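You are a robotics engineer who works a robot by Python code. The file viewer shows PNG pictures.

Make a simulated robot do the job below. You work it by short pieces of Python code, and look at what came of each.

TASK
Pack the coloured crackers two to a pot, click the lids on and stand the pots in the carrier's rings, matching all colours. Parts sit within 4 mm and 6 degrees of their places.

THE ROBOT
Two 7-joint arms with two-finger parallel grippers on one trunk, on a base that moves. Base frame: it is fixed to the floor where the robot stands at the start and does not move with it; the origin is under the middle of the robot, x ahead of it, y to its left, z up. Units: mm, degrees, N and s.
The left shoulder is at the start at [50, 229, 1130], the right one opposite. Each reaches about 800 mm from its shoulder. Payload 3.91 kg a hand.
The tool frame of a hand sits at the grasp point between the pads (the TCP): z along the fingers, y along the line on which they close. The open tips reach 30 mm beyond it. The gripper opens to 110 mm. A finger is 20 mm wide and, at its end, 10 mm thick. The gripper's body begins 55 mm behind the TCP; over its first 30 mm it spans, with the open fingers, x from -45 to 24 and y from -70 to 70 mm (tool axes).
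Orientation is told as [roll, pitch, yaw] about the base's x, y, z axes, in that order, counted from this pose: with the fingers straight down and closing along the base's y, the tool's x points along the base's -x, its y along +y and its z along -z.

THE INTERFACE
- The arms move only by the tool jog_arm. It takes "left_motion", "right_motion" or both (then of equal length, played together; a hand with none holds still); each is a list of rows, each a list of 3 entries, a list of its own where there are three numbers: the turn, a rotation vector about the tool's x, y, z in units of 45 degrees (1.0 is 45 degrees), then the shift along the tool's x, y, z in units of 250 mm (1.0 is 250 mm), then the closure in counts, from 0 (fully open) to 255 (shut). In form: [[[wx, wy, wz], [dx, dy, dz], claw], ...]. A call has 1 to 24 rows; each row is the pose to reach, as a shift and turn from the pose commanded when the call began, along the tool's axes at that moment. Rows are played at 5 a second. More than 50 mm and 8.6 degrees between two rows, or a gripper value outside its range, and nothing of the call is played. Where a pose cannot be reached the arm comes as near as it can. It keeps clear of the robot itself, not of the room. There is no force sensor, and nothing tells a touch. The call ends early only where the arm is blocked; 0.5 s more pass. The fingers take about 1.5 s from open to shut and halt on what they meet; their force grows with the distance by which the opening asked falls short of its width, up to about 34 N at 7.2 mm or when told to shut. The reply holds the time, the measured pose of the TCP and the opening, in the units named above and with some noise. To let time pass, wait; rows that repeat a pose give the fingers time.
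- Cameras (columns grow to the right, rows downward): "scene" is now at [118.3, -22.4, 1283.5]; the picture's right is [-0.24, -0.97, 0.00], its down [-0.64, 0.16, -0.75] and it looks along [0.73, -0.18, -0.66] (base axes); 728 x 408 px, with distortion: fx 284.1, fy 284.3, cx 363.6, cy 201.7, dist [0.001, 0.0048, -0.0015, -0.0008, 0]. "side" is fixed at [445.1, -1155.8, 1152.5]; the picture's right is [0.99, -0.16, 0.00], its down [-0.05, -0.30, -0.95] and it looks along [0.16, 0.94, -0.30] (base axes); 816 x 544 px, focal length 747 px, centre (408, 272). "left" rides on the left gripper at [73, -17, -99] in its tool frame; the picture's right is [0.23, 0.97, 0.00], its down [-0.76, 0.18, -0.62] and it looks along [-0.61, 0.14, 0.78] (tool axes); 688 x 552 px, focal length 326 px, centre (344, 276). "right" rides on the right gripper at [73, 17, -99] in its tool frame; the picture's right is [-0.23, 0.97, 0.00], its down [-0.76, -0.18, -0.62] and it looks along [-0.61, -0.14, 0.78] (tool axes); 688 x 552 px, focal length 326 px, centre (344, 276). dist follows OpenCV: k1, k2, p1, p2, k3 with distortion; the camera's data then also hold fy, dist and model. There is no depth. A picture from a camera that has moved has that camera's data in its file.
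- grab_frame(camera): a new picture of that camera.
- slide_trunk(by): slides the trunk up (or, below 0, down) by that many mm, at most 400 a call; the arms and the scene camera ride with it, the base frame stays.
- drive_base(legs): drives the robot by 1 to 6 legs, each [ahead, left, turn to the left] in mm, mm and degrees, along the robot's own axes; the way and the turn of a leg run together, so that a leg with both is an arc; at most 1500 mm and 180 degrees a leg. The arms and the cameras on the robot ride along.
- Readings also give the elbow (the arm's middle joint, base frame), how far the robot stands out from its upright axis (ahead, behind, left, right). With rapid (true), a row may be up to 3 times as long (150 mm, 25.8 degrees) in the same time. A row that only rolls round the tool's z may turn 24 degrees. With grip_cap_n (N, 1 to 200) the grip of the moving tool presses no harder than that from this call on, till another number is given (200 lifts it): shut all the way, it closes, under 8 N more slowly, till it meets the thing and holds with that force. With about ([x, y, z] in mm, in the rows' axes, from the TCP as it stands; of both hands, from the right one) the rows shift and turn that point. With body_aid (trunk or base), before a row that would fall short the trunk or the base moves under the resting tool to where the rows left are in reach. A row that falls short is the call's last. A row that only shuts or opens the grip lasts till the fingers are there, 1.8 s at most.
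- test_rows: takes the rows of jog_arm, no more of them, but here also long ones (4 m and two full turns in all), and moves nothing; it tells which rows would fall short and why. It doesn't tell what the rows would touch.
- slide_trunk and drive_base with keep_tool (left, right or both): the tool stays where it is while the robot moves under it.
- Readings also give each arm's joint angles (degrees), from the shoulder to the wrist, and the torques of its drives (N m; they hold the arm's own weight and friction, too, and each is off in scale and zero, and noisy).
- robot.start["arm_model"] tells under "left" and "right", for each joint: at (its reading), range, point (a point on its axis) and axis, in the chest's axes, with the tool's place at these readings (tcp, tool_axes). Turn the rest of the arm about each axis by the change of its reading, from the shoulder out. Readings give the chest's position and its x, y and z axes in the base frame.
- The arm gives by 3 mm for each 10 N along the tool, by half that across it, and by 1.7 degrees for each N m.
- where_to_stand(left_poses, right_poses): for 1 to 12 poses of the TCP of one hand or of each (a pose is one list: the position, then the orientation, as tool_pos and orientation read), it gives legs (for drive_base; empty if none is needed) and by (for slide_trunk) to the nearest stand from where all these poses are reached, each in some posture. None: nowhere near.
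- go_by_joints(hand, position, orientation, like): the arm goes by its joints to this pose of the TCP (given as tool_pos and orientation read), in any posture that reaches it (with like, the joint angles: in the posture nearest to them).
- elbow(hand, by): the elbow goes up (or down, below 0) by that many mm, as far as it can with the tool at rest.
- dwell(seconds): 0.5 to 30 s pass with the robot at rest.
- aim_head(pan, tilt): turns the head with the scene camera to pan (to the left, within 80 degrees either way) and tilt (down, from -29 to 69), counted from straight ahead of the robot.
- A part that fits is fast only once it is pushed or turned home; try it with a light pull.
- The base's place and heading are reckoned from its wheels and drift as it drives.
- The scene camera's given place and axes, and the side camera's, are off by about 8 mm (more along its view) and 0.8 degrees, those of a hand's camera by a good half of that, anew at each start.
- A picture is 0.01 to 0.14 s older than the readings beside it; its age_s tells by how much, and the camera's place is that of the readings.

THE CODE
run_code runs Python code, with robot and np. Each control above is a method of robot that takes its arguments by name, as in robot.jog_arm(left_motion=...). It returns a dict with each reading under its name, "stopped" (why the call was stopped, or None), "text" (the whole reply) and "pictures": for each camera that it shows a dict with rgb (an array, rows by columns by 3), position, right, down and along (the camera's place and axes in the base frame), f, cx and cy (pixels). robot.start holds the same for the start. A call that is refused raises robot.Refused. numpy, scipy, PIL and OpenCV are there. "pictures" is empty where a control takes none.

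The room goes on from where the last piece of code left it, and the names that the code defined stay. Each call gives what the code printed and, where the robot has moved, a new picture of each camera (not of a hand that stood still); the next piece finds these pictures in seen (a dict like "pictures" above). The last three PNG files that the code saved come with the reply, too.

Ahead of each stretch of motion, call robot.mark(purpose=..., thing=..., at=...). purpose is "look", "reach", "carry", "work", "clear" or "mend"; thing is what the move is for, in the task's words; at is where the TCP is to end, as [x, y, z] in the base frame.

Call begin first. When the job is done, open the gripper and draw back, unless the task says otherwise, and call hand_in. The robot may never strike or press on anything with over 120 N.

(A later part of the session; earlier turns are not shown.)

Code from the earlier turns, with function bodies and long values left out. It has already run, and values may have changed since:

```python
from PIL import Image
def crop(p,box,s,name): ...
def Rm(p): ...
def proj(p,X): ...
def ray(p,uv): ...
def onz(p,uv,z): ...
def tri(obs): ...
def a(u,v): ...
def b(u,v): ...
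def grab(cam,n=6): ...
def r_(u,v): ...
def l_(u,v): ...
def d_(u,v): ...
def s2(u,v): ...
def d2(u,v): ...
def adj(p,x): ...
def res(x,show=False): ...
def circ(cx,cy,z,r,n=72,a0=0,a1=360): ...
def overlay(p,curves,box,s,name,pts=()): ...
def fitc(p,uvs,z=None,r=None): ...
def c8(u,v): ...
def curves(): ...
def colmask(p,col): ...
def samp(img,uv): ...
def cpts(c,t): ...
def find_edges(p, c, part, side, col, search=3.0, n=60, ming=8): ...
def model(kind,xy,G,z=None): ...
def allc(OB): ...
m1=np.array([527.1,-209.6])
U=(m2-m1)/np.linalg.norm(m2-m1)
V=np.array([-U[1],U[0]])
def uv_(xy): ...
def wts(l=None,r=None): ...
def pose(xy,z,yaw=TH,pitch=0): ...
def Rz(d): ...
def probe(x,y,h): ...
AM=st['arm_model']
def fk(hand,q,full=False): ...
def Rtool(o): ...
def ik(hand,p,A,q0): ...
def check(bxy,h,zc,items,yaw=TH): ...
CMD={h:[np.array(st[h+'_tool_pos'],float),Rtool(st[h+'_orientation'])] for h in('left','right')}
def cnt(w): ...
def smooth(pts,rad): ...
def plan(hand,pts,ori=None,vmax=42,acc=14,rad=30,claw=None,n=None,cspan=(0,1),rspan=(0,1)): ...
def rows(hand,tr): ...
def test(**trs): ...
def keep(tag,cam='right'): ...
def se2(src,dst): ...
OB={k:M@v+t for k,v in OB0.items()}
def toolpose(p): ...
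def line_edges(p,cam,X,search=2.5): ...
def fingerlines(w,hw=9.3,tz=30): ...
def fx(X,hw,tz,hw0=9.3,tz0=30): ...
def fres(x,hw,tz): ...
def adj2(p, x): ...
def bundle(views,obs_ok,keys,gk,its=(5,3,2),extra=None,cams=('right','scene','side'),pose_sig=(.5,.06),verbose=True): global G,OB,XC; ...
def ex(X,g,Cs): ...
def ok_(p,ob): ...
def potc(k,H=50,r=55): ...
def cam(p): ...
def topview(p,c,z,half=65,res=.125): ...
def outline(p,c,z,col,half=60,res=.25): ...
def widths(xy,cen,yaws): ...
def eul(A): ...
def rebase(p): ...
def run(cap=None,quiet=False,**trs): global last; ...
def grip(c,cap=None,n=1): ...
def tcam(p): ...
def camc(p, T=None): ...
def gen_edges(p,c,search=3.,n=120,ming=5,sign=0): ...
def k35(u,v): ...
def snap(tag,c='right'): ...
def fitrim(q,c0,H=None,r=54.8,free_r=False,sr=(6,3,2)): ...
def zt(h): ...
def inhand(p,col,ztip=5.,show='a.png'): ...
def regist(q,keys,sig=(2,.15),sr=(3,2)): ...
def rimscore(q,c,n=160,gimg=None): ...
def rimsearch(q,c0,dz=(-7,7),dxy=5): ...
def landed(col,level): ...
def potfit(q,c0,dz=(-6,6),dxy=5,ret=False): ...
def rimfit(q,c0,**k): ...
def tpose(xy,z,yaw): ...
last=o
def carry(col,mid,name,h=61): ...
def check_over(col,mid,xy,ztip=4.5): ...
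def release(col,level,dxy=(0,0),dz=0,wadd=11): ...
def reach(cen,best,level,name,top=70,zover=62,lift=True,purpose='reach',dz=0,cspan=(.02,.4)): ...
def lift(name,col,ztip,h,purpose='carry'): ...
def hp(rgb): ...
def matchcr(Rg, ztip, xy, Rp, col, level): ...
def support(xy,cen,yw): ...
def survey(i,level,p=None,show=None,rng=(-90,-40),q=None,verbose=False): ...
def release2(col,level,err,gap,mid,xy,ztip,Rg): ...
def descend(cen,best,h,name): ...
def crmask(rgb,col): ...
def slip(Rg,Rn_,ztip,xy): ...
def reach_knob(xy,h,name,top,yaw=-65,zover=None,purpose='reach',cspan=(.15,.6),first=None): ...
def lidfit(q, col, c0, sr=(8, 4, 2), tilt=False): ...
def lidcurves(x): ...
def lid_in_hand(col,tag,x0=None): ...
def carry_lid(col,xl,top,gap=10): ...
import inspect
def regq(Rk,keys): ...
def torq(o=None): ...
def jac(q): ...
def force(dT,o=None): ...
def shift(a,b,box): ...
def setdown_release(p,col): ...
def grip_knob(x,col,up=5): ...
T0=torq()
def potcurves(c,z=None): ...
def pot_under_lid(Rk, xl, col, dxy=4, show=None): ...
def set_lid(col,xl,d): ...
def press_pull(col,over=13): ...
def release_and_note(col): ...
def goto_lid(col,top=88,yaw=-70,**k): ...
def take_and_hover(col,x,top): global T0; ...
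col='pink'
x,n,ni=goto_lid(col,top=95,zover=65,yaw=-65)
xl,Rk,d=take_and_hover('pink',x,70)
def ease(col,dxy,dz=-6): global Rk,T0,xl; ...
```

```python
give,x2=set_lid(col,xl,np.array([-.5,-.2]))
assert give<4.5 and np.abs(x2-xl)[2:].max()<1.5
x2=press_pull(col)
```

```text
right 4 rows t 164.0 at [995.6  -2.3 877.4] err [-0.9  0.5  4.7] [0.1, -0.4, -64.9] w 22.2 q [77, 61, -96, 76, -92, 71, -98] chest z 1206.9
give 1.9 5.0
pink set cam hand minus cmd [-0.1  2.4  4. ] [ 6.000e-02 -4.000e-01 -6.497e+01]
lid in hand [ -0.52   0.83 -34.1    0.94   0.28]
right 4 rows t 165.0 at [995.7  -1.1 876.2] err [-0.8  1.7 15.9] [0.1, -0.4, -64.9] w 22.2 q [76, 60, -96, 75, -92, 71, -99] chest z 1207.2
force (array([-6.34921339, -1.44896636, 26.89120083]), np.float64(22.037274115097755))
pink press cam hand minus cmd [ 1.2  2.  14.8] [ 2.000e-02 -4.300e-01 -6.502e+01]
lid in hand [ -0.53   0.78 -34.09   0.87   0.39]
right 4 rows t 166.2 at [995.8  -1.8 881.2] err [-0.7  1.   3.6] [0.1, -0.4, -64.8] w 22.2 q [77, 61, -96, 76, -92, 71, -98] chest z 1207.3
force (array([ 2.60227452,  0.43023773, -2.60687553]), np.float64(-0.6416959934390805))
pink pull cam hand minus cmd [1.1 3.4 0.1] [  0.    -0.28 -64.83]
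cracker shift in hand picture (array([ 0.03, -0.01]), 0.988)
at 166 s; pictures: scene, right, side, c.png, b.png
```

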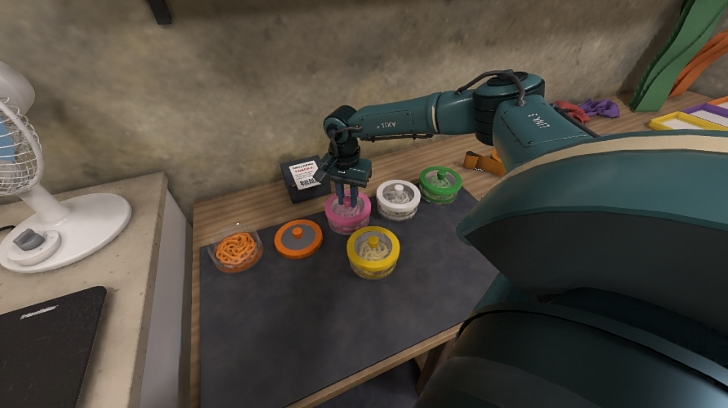

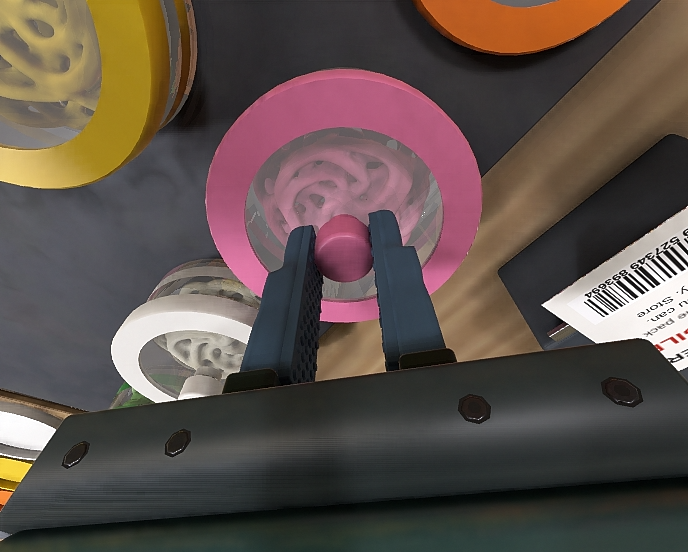

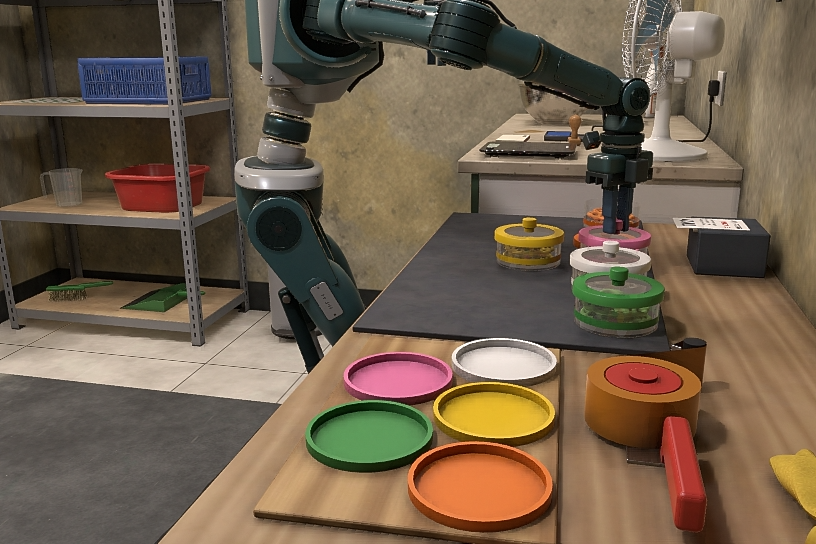

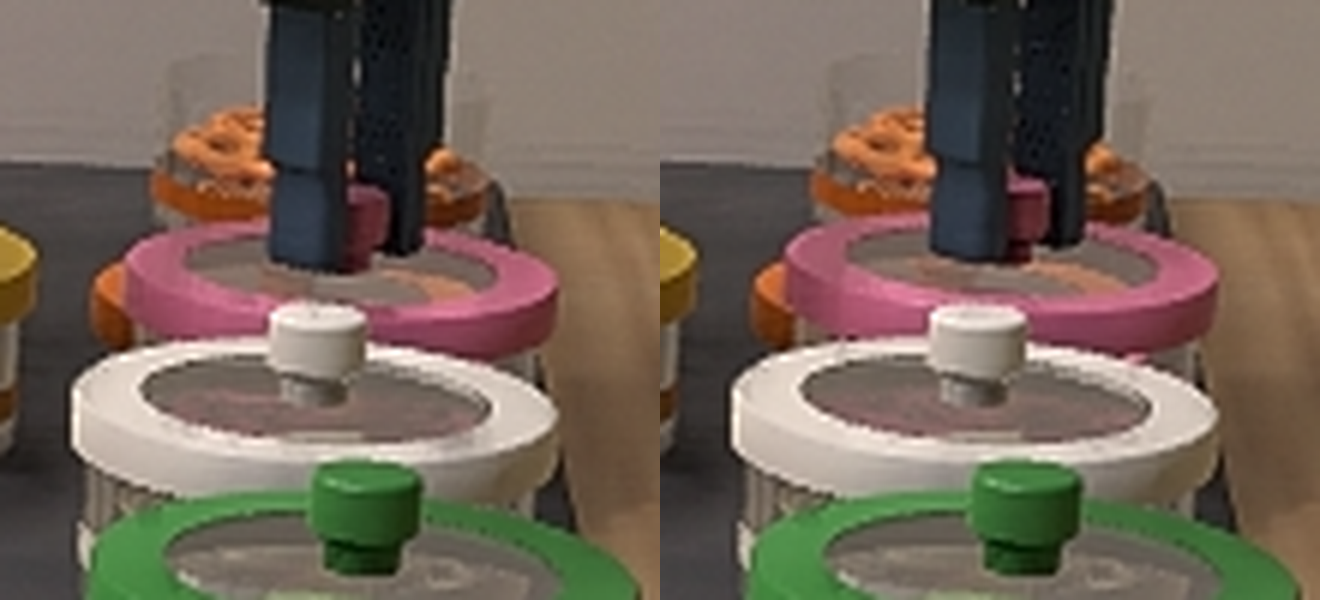

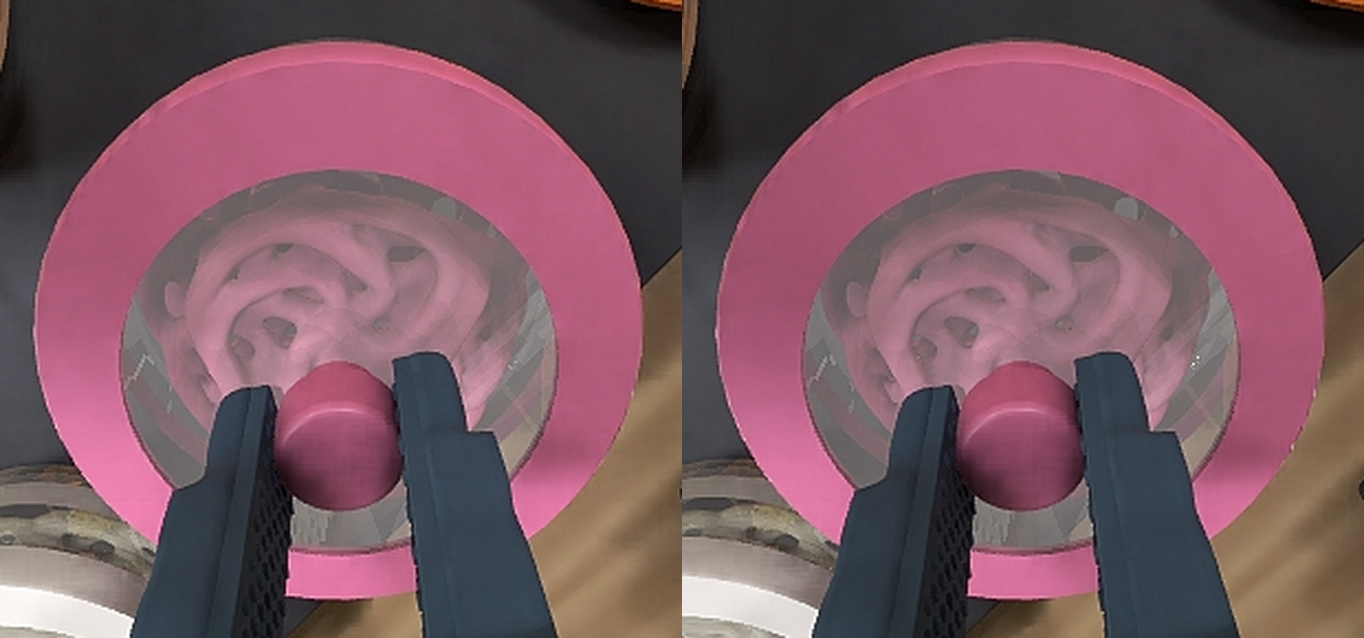

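```python
release_and_note('pink')
col='orange'; x,n,ni=goto_lid(col,top=88,zover=75,yaw=-65)
```

```text
right 3 rows t 167.1 at [996.2  -1.9 875.5] err [-0.3  0.9  2.6] [0.1, -0.4, -64.9] w 42.4 q [76, 60, -96, 76, -92, 71, -98] chest z 1207.4
pink released cam hand minus cmd [1.1 1.9 0.6] [ 3.000e-02 -2.900e-01 -6.486e+01]
released lid (cmd frame) [995.89, -1.95, 840.61, 0.62, 0.48] h 54.0 from TCP [-0.6  0.9]
right 9 rows t 169.4 at [1039.2  129.2  837.3] err [-0.8  0.8  1.7] [0.0, -0.2, -64.8] w 42.4 q [74, 42, -97, 69, -96, 69, -85] chest z 1207.6
orange knob cam hand minus cmd [1.5 2.5 0.7] [ 3.000e-02 -2.700e-01 -6.482e+01]
[1040.42, 129.55, 797.98, 0.01, 0.0] 138 114 d [0.45 1.12] 11.35089902404684
at 169 s; pictures: scene, right, side, a.png
```

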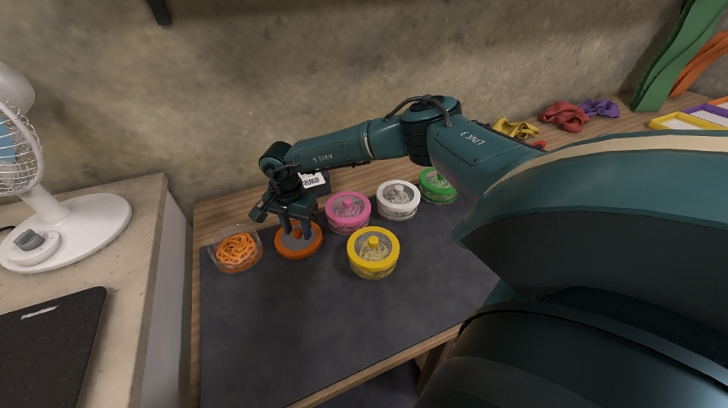

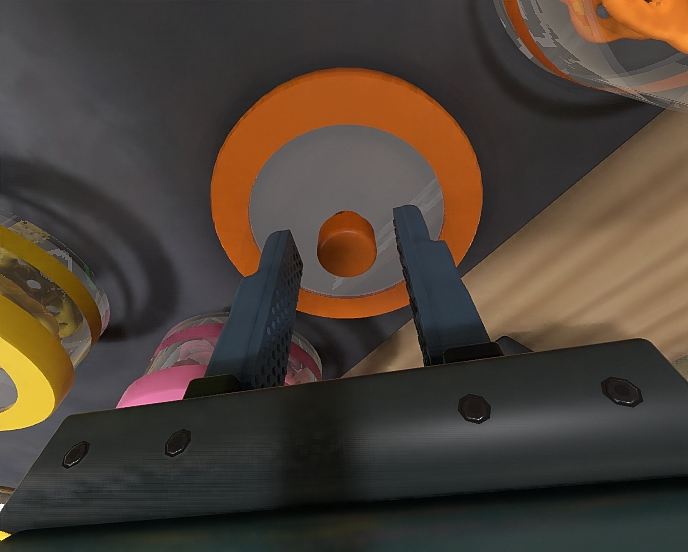

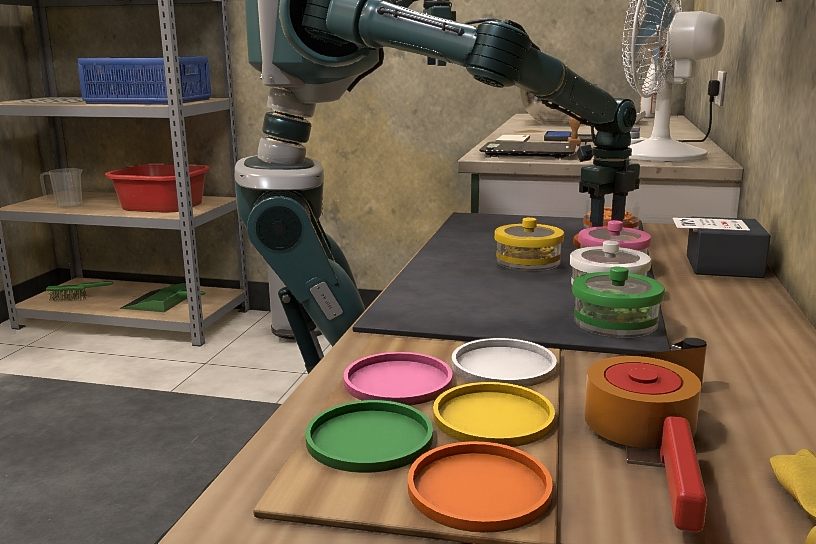

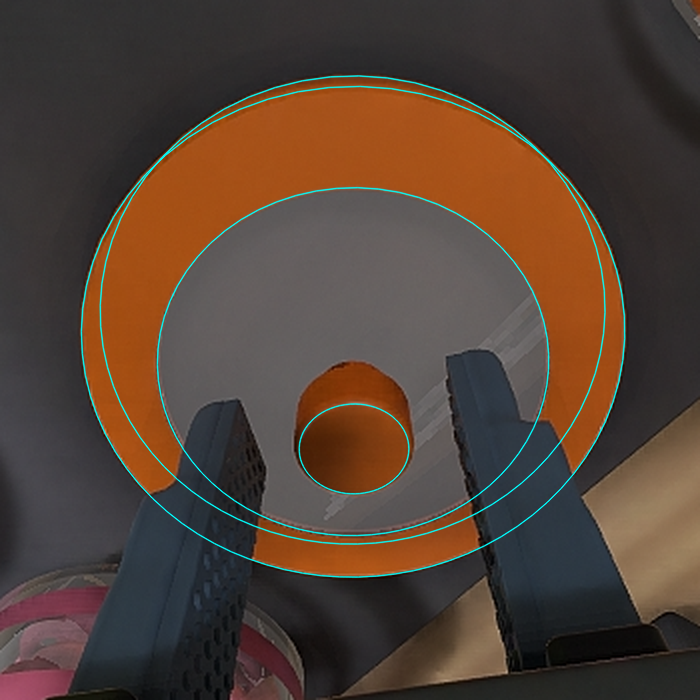

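```python
x[:2]+=[0,.5]
xl,Rk,d=take_and_hover('orange',x,70)
```

```text
right 2 rows t 170.3 at [1041.5  129.3  836.3] err [ 1.3 -0.1  3.3] [0.1, -0.3, -65.0] w 22.5 q [74, 41, -97, 69, -96, 69, -85] chest z 1207.6
lid gripped cam hand minus cmd [1.5 2.8 1.7] [ 4.000e-02 -2.500e-01 -6.493e+01]
lid in hand [ -0.44   0.7  -34.89   0.55   0.24] 138 120
right 9 rows t 172.6 at [1106.1  257.4  898.6] err [-2.   2.3  3.2] [0.2, -0.3, -64.8] w 22.5 q [79, 19, -94, 49, -93, 78, -83] chest z 1207.6
orange hover cam hand minus cmd [-0.4  2.6  1.9] [-2.00e-02 -3.00e-01 -6.48e+01]
lid in hand [ -0.46   0.63 -35.14   0.48   0.35] 136 99
pot minus lid [ 0.48  0.13 -1.  ] score 805.0 second 542.0
at 173 s; pictures: scene, right, side, a.png, c.png
```

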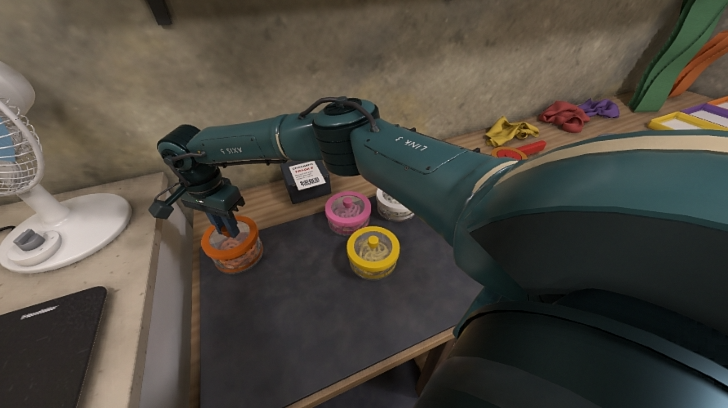

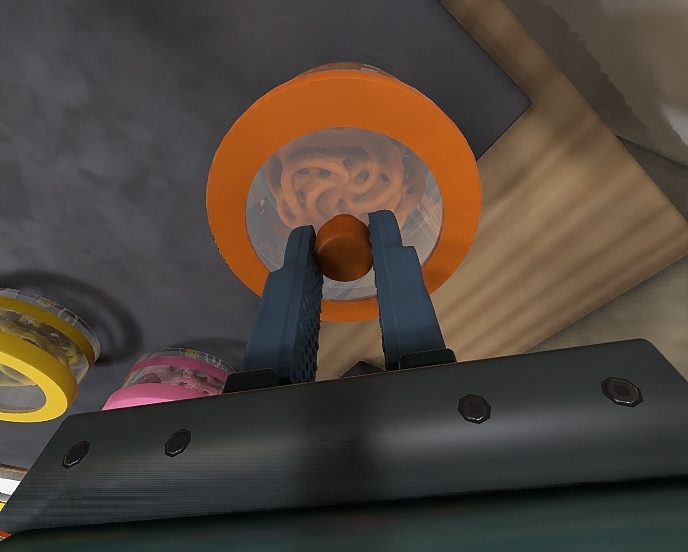

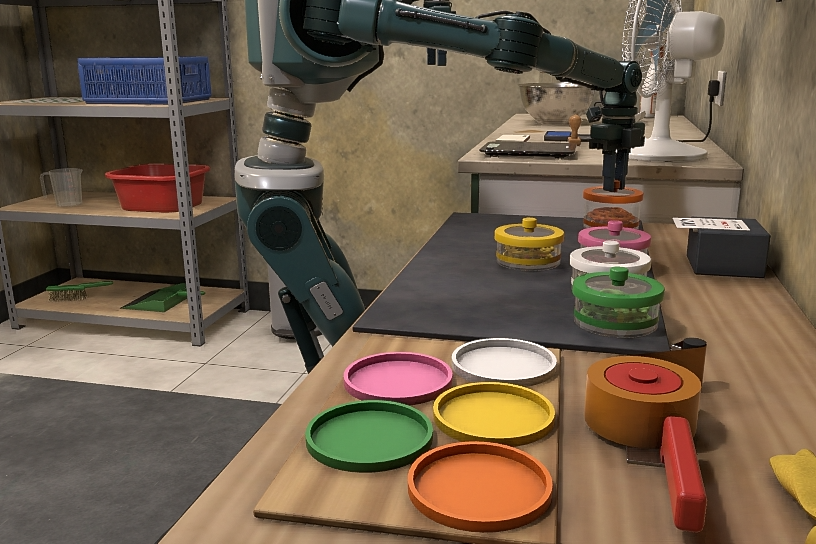

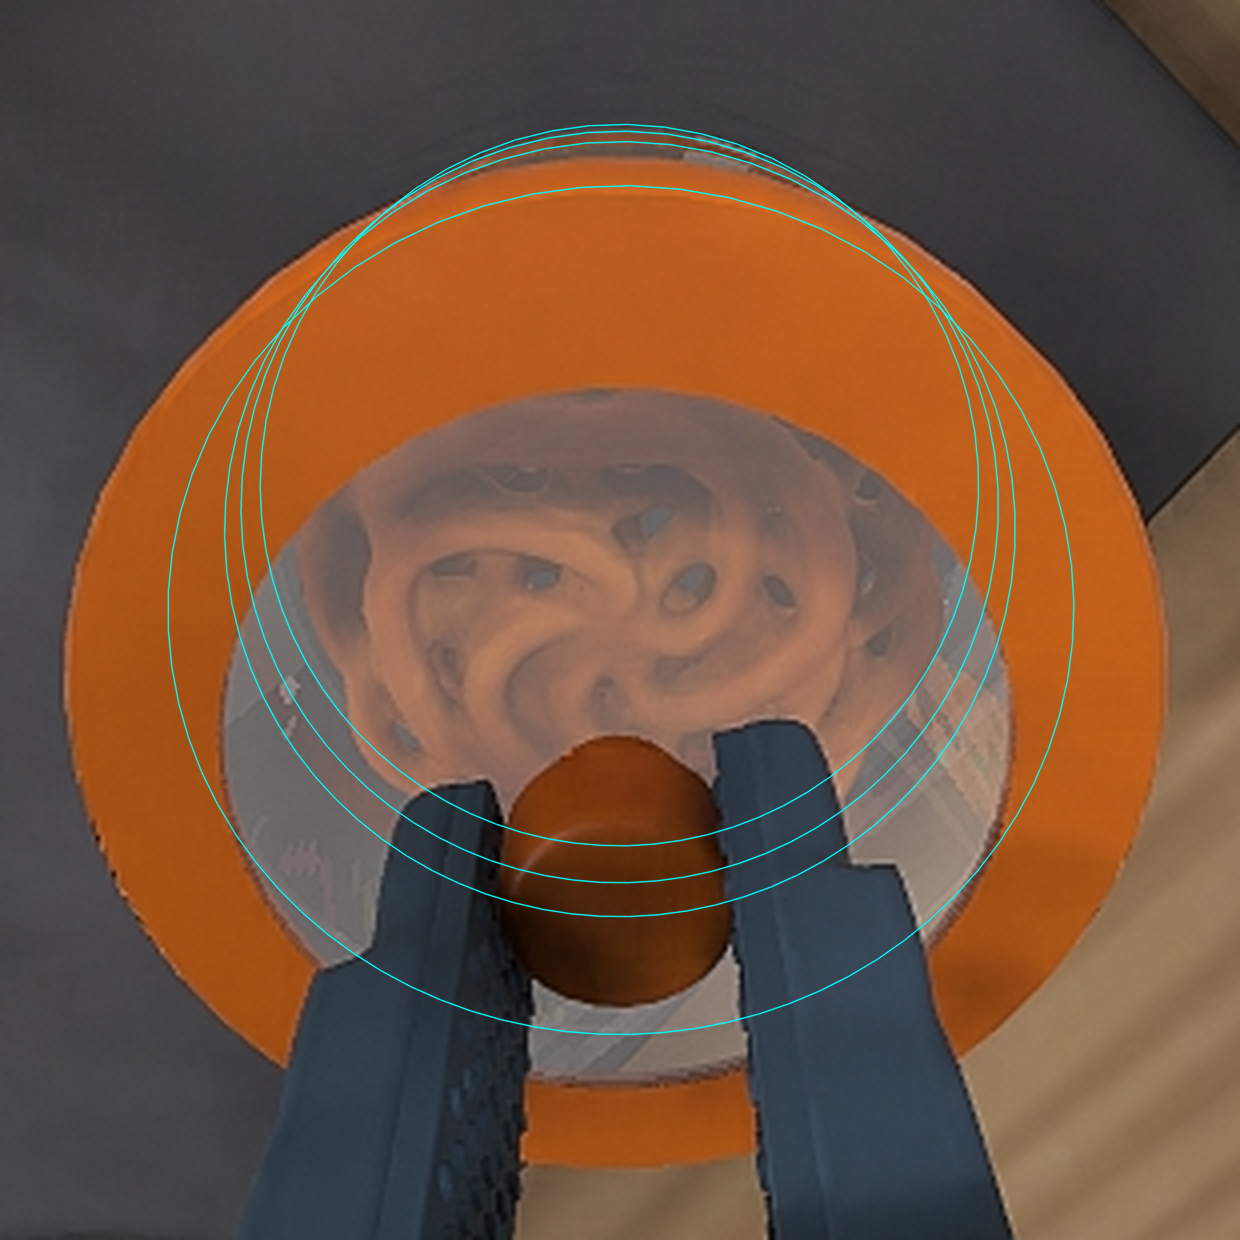

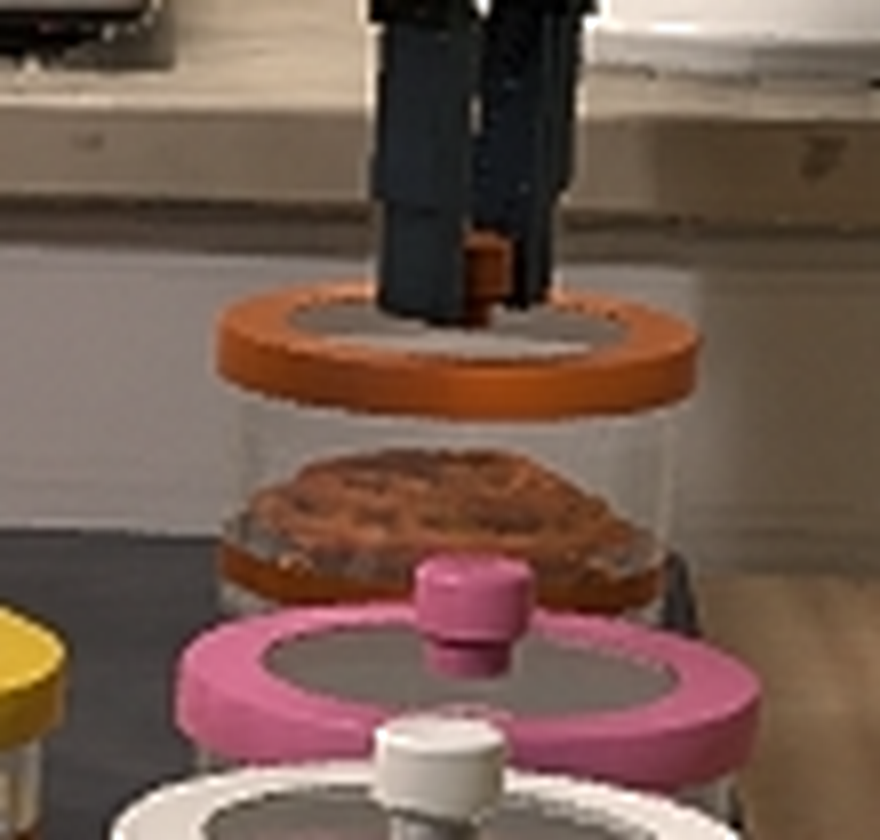

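```python
d=ease(col,(-.3,.3))
if np.linalg.norm(d[:2])<1.5:
    give,x2=set_lid(col,xl,d*.9)
    assert give<4.5 and np.abs(x2-xl)[2:].max()<1.5
    x2=press_pull(col,13.5)
```

```text
right 3 rows t 173.4 at [1106.   257.2  890.5] err [-1.8  1.8  1.1] [0.1, -0.3, -65.0] w 22.5 q [79, 18, -94, 48, -94, 78, -84] chest z 1207.5
orange hover2 cam hand minus cmd [0.1 2.5 1.9] [  0.    -0.28 -64.99]
pot minus lid [-0.12 -0.09 -0.45] score 541.0 second 345.0
right 4 rows t 174.4 at [1107.5  257.2  878.5] err [-0.2  1.9  3.7] [0.1, -0.3, -65.0] w 22.5 q [78, 17, -94, 46, -94, 76, -84] chest z 1207.6
give 2.6 1.7
orange set cam hand minus cmd [0.5 3.2 2. ] [  0.1   -0.29 -64.85]
lid in hand [ -0.39   0.71 -34.97   0.6    0.37]
right 4 rows t 175.5 at [1106.7  256.7  877.8] err [-1.   1.4 15.9] [0.1, -0.3, -65.0] w 22.5 q [77, 16, -94, 44, -94, 76, -85] chest z 1208.3
force (array([-4.40104981, -0.84817613, 20.70614575]), np.float64(18.044608779550746))
orange press cam hand minus cmd [ 1.5  3.4 14. ] [ 5.000e-02 -2.400e-01 -6.482e+01]
lid in hand [ -0.47   0.69 -35.05   0.66   0.41]
right 4 rows t 176.7 at [1106.   257.5  881.4] err [-1.7  2.2  1.6] [0.1, -0.3, -65.0] w 22.5 q [78, 17, -94, 47, -94, 76, -84] chest z 1208.0
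force (array([ 0.63290418,  0.01821927, -2.14065876]), np.float64(-1.7793326365660262))
orange pull cam hand minus cmd [0.8 3.3 0.2] [-1.000e-02 -3.400e-01 -6.494e+01]
cracker shift in hand picture (array([ 0.07, -0.03]), 0.995)
at 177 s; pictures: scene, right, side, a.png, c.png, b.png
```

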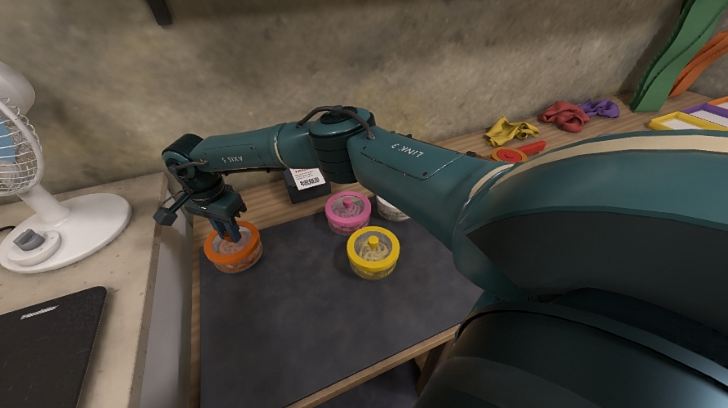

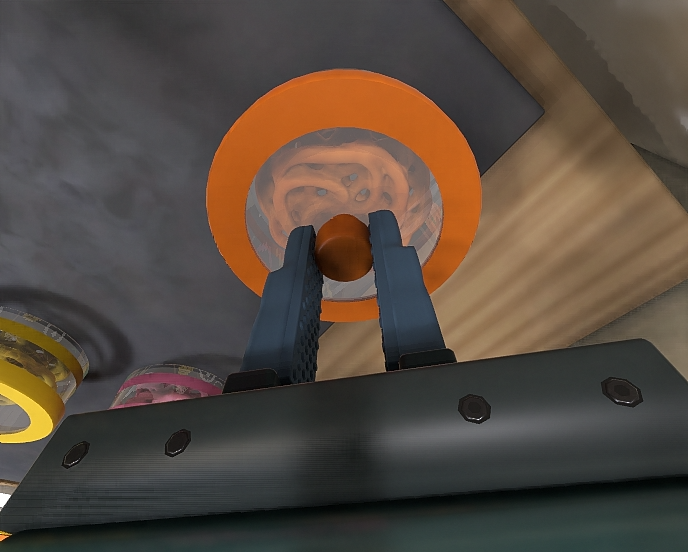

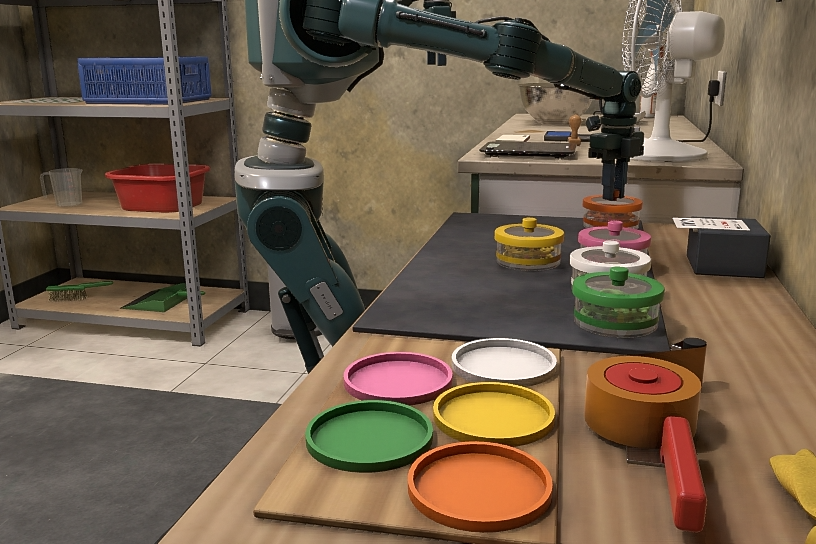

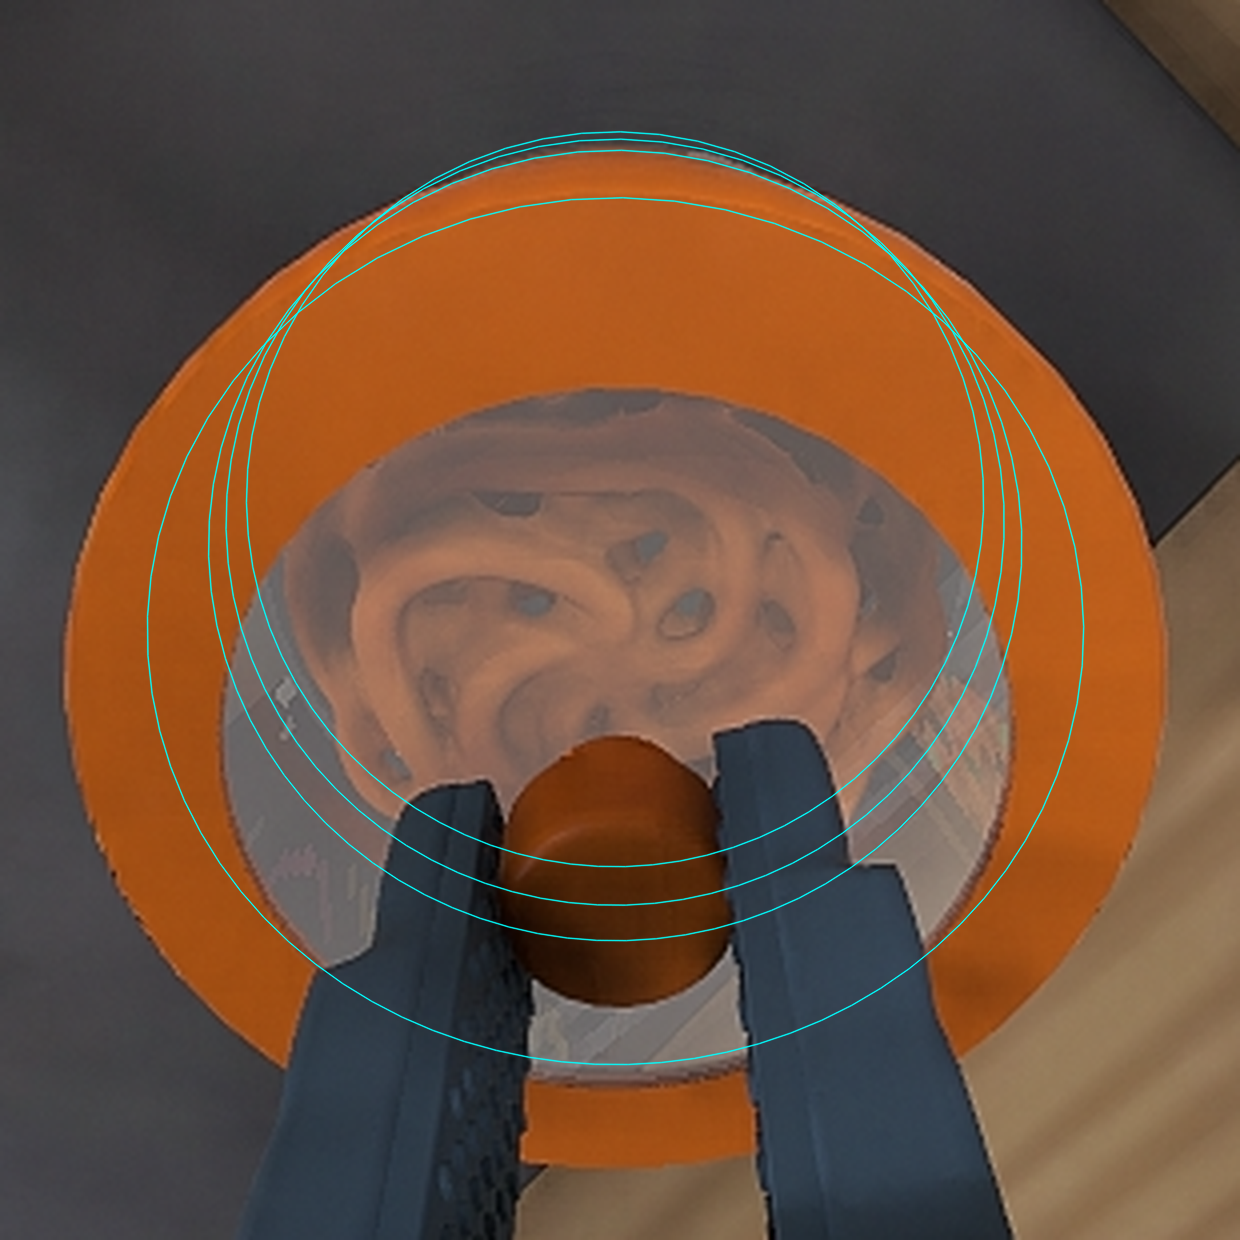

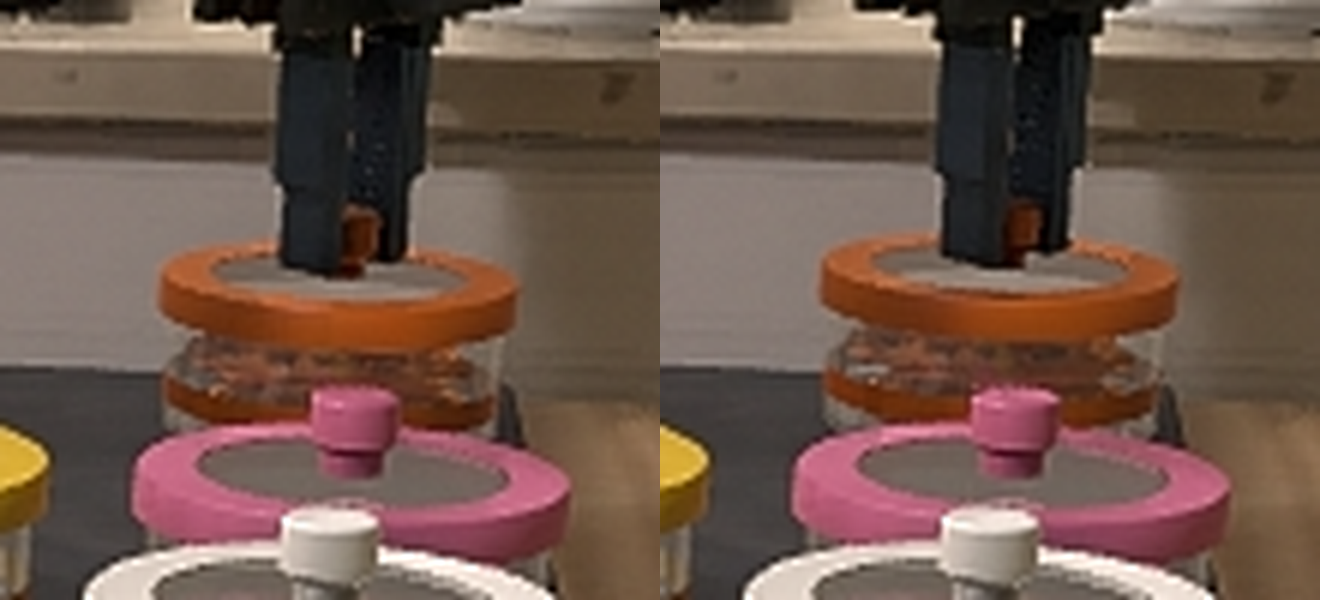

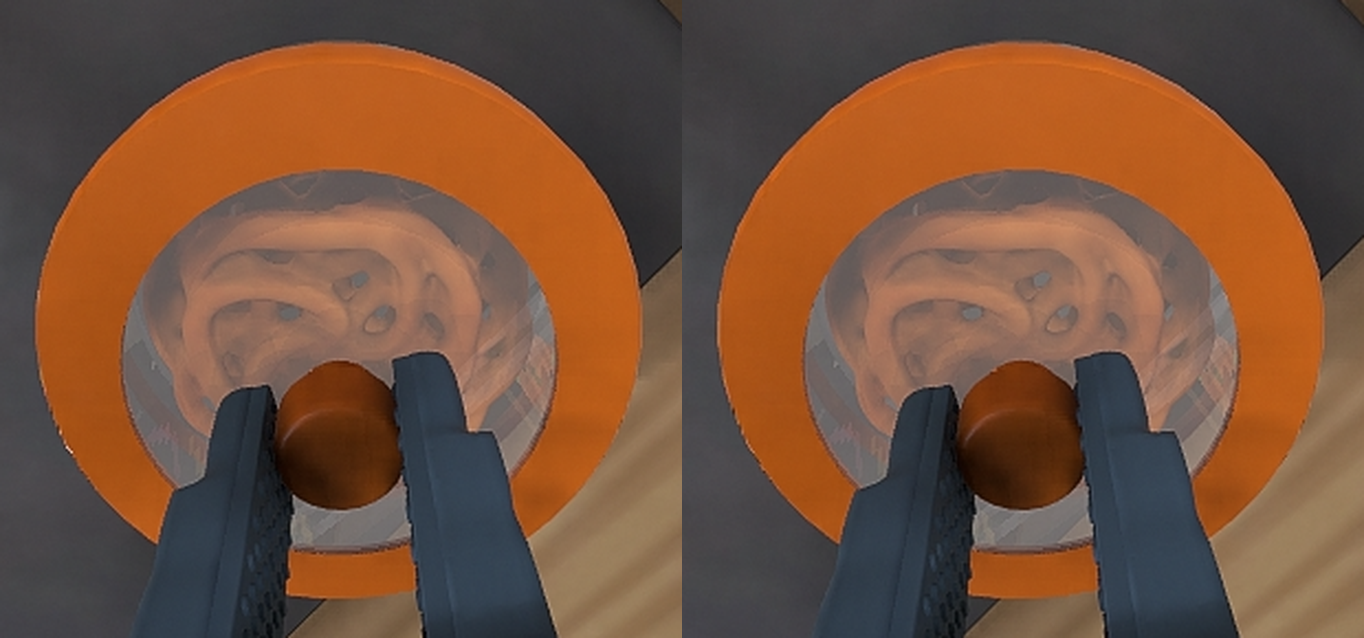

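```python
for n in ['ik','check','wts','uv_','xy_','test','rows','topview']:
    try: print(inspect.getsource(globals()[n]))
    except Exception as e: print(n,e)
print(last['text']); print(AM['right']['range']); print(np.array(AM['right']['point']).round())
```

```text
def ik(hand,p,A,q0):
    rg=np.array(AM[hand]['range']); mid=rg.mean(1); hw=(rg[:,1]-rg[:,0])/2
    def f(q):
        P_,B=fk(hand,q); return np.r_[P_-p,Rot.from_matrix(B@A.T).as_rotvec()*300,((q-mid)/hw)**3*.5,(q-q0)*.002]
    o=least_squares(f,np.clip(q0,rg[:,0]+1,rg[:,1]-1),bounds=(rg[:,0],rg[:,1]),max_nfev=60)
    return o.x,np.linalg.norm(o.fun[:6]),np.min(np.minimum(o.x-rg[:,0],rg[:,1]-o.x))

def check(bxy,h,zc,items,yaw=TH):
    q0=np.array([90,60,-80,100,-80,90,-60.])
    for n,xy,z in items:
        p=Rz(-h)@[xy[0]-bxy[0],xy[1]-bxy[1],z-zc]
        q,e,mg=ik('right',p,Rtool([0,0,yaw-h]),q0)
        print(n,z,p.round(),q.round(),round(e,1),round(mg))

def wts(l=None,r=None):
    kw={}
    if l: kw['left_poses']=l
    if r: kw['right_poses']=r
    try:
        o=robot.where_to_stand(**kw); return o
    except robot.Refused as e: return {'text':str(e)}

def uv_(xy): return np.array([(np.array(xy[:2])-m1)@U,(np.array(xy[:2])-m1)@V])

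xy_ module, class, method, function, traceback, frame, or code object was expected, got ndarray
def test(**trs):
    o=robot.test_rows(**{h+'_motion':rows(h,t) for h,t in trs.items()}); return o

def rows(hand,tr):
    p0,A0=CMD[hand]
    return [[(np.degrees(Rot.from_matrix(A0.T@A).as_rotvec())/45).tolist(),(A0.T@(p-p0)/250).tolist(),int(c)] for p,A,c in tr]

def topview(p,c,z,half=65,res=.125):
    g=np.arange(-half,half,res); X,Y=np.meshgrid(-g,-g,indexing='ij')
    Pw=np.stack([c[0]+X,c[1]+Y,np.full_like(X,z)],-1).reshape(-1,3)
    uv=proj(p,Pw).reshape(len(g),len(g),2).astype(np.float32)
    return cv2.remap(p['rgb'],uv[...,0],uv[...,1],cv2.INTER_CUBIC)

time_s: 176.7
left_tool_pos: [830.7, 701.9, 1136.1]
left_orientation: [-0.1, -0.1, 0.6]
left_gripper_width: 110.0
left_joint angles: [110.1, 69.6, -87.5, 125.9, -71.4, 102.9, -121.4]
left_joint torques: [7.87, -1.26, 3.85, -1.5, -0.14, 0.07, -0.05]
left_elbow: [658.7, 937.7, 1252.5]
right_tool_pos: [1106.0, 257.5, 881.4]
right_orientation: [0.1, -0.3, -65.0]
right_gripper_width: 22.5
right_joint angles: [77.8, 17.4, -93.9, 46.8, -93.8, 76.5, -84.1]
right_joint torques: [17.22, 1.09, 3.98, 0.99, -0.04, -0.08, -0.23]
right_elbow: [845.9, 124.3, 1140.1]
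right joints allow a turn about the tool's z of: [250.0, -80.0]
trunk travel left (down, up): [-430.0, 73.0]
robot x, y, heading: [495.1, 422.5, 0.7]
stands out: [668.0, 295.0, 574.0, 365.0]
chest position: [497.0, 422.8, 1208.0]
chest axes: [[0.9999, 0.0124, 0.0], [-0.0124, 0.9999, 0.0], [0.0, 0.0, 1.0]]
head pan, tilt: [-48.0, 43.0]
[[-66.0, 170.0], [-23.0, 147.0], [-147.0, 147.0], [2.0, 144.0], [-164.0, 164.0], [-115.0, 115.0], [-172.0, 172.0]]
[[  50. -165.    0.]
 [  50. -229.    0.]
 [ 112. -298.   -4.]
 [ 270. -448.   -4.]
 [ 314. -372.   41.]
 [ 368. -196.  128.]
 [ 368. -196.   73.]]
at 177 s; pictures: none, as the robot has not moved
```

```python
def XY(u,v): return m1+u*U+v*V
print('base uv',uv_([495.1,422.5]).round(), {k:uv_(OB[k]).round().tolist() for k in OB if k[0] in('pot','ring')})
rg=np.array(AM['right']['range'])
def evalstand(u,v,h,zc,verbose=False):
    b=XY(u,v); res=[]; q0=np.array([75,60,-96,60,-90,70,-110.])
    for k,dz in [(('pot','pink'),0),(('pot','yellow'),0),(('pot','white'),0),(('pot','green'),0),(('ring','white'),30),(('ring','yellow'),0),(('ring','orange'),0),(('ring','green'),30),(('ring','pink'),30)]:
        p=Rz(-h)@np.r_[OB[k]-b,877+dz-zc]; sh=p[:2]-[50,-229]; az=np.degrees(np.arctan2(sh[1],sh[0]))
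        yaw=min(-60,az-45)
        q,e,mg=ik('right',p,Rtool([0,0,yaw]),q0); q0=q
        res.append((k,round(np.linalg.norm(sh)),round(az),round(yaw),q.round().astype(int).tolist(),round(e,1),round(mg)))
    if verbose:
        for r in res: print(r)
    return max(r[5] for r in res),min(r[6] for r in res),max(r[1] for r in res)
for u in(-315,):
  for v in(100,150,200,250):
    for h in(-23,-10,1,12,22):
        print(u,v,h,[evalstand(u,v,h,zc) for zc in(1208,1130)])
```

```text
base uv [-280.  568.] {('pot', 'green'): [348.0, 98.0], ('ring', 'green'): [114.0, -271.0], ('pot', 'white'): [339.0, 237.0], ('ring', 'white'): [218.0, -71.0], ('pot', 'yellow'): [206.0, 371.0], ('ring', 'yellow'): [224.0, -201.0], ('pot', 'orange'): [347.0, 658.0], ('ring', 'orange'): [230.0, -332.0], ('pot', 'pink'): [348.0, 380.0], ('ring', 'pink'): [112.0, -145.0]}
-315 100 -23 [(np.float64(177.6), 0, 795), (np.float64(173.9), 0, 795)]
-315 100 -10 [(np.float64(194.5), 0, 746), (np.float64(207.1), 0, 746)]
-315 100 1 [(np.float64(212.5), 0, 702), (np.float64(78.9), 6, 702)]
-315 100 12 [(np.float64(51.4), 6, 657), (np.float64(40.9), 6, 657)]
-315 100 22 [(np.float64(18.0), 6, 616), (np.float64(7.1), 3, 616)]
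-315 150 -23 [(np.float64(147.5), 0, 764), (np.float64(156.8), 0, 764)]
-315 150 -10 [(np.float64(174.5), 0, 714), (np.float64(186.3), 0, 714)]
-315 150 1 [(np.float64(62.0), 6, 669), (np.float64(51.6), 6, 669)]
-315 150 12 [(np.float64(24.5), 6, 624), (np.float64(13.8), 6, 624)]
-315 150 22 [(np.float64(0.0), 16, 585), (np.float64(0.0), 3, 585)]
-315 200 -23 [(np.float64(125.5), 0, 735), (np.float64(135.7), 0, 735)]
-315 200 -10 [(np.float64(150.7), 0, 684), (np.float64(64.1), 5, 684)]
-315 200 1 [(np.float64(36.9), 6, 639), (np.float64(26.2), 6, 639)]
-315 200 12 [(np.float64(0.1), 9, 595), (np.float64(0.0), 12, 595)]
-315 200 22 [(np.float64(0.0), 17, 556), (np.float64(0.0), 2, 556)]
-315 250 -23 [(np.float64(95.6), 0, 709), (np.float64(111.3), 0, 709)]
-315 250 -10 [(np.float64(51.5), 6, 657), (np.float64(41.0), 6, 657)]
-315 250 1 [(np.float64(14.1), 6, 612), (np.float64(3.1), 6, 612)]
-315 250 12 [(np.float64(0.0), 22, 568), (np.float64(0.0), 11, 568)]
-315 250 22 [(np.float64(0.0), 18, 574), (np.float64(0.0), 4, 574)]
at 177 s; pictures: none, as the robot has not moved
```

```python
for u in(-315,-300):
  for v in(230,260,290,320):
    print(u,v,[(h,)+tuple(int(round(a)) for a in evalstand(u,v,h,1208)) for h in(1,6,12,17,22)])
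evalstand(-315,260,12,1208,True)
print(XY(-315,260))
Sc=snap('x','scene'); Image.fromarray(Sc['rgb']).resize((1456,816),Image.LANCZOS).save('c.png')
Sd=snap('x','side'); crop(Sd,(100,100,500,544),2.4,'b.png')
```

```text
-315 230 [(1, 23, 6, 622), (6, 6, 6, 602), (12, 0, 22, 578), (17, 0, 19, 559), (22, 0, 18, 558)]
-315 260 [(1, 10, 6, 607), (6, 0, 24, 586), (12, 0, 22, 572), (17, 0, 19, 576), (22, 0, 18, 582)]
-315 290 [(1, 0, 11, 594), (6, 0, 14, 593), (12, 0, 6, 595), (17, 4, 6, 599), (22, 10, 6, 606)]
-315 320 [(1, 166, 0, 616), (6, 85, 0, 616), (12, 20, 6, 619), (17, 24, 6, 624), (22, 30, 6, 631)]
-300 230 [(1, 12, 6, 610), (6, 0, 20, 589), (12, 0, 20, 565), (17, 0, 18, 546), (22, 0, 17, 549)]
-300 260 [(1, 0, 12, 594), (6, 0, 25, 573), (12, 0, 20, 562), (17, 0, 19, 566), (22, 0, 17, 573)]
-300 290 [(1, 0, 27, 584), (6, 0, 25, 583), (12, 0, 21, 586), (17, 0, 19, 591), (22, 2, 6, 598)]
-300 320 [(1, 175, 0, 607), (6, 10, 6, 607), (12, 12, 6, 610), (17, 17, 6, 615), (22, 23, 6, 623)]
(('pot', 'pink'), 563, -6, -60, [77, 27, -93, 44, -92, 76, -103], np.float64(0.0), 39)
(('pot', 'yellow'), 440, 2, -60, [76, 41, -96, 89, -100, 75, -70], np.float64(0.0), 40)
(('pot', 'white'), 499, -20, -65, [73, 54, -90, 71, -95, 74, -97], np.float64(0.0), 41)
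(('pot', 'green'), 490, -36, -81, [65, 71, -83, 74, -93, 72, -95], np.float64(0.0), 43)
(('ring', 'white'), 399, -61, -106, [39, 108, -75, 102, -81, 54, -81], np.float64(0.0), 39)
(('ring', 'yellow'), 475, -75, -120, [29, 107, -83, 79, -56, 45, -101], np.float64(0.0), 40)
(('ring', 'orange'), 572, -85, -130, [11, 94, -83, 39, -22, 58, -128], np.float64(0.0), 37)
(('ring', 'green'), 453, -91, -136, [24, 121, -99, 88, -29, 34, -115], np.float64(0.0), 26)
(('ring', 'pink'), 354, -80, -125, [14, 125, -84, 113, -56, 24, -88], np.float64(0.0), 22)
[341.02638013 153.99539049]
at 177 s; pictures: c.png, b.png
```

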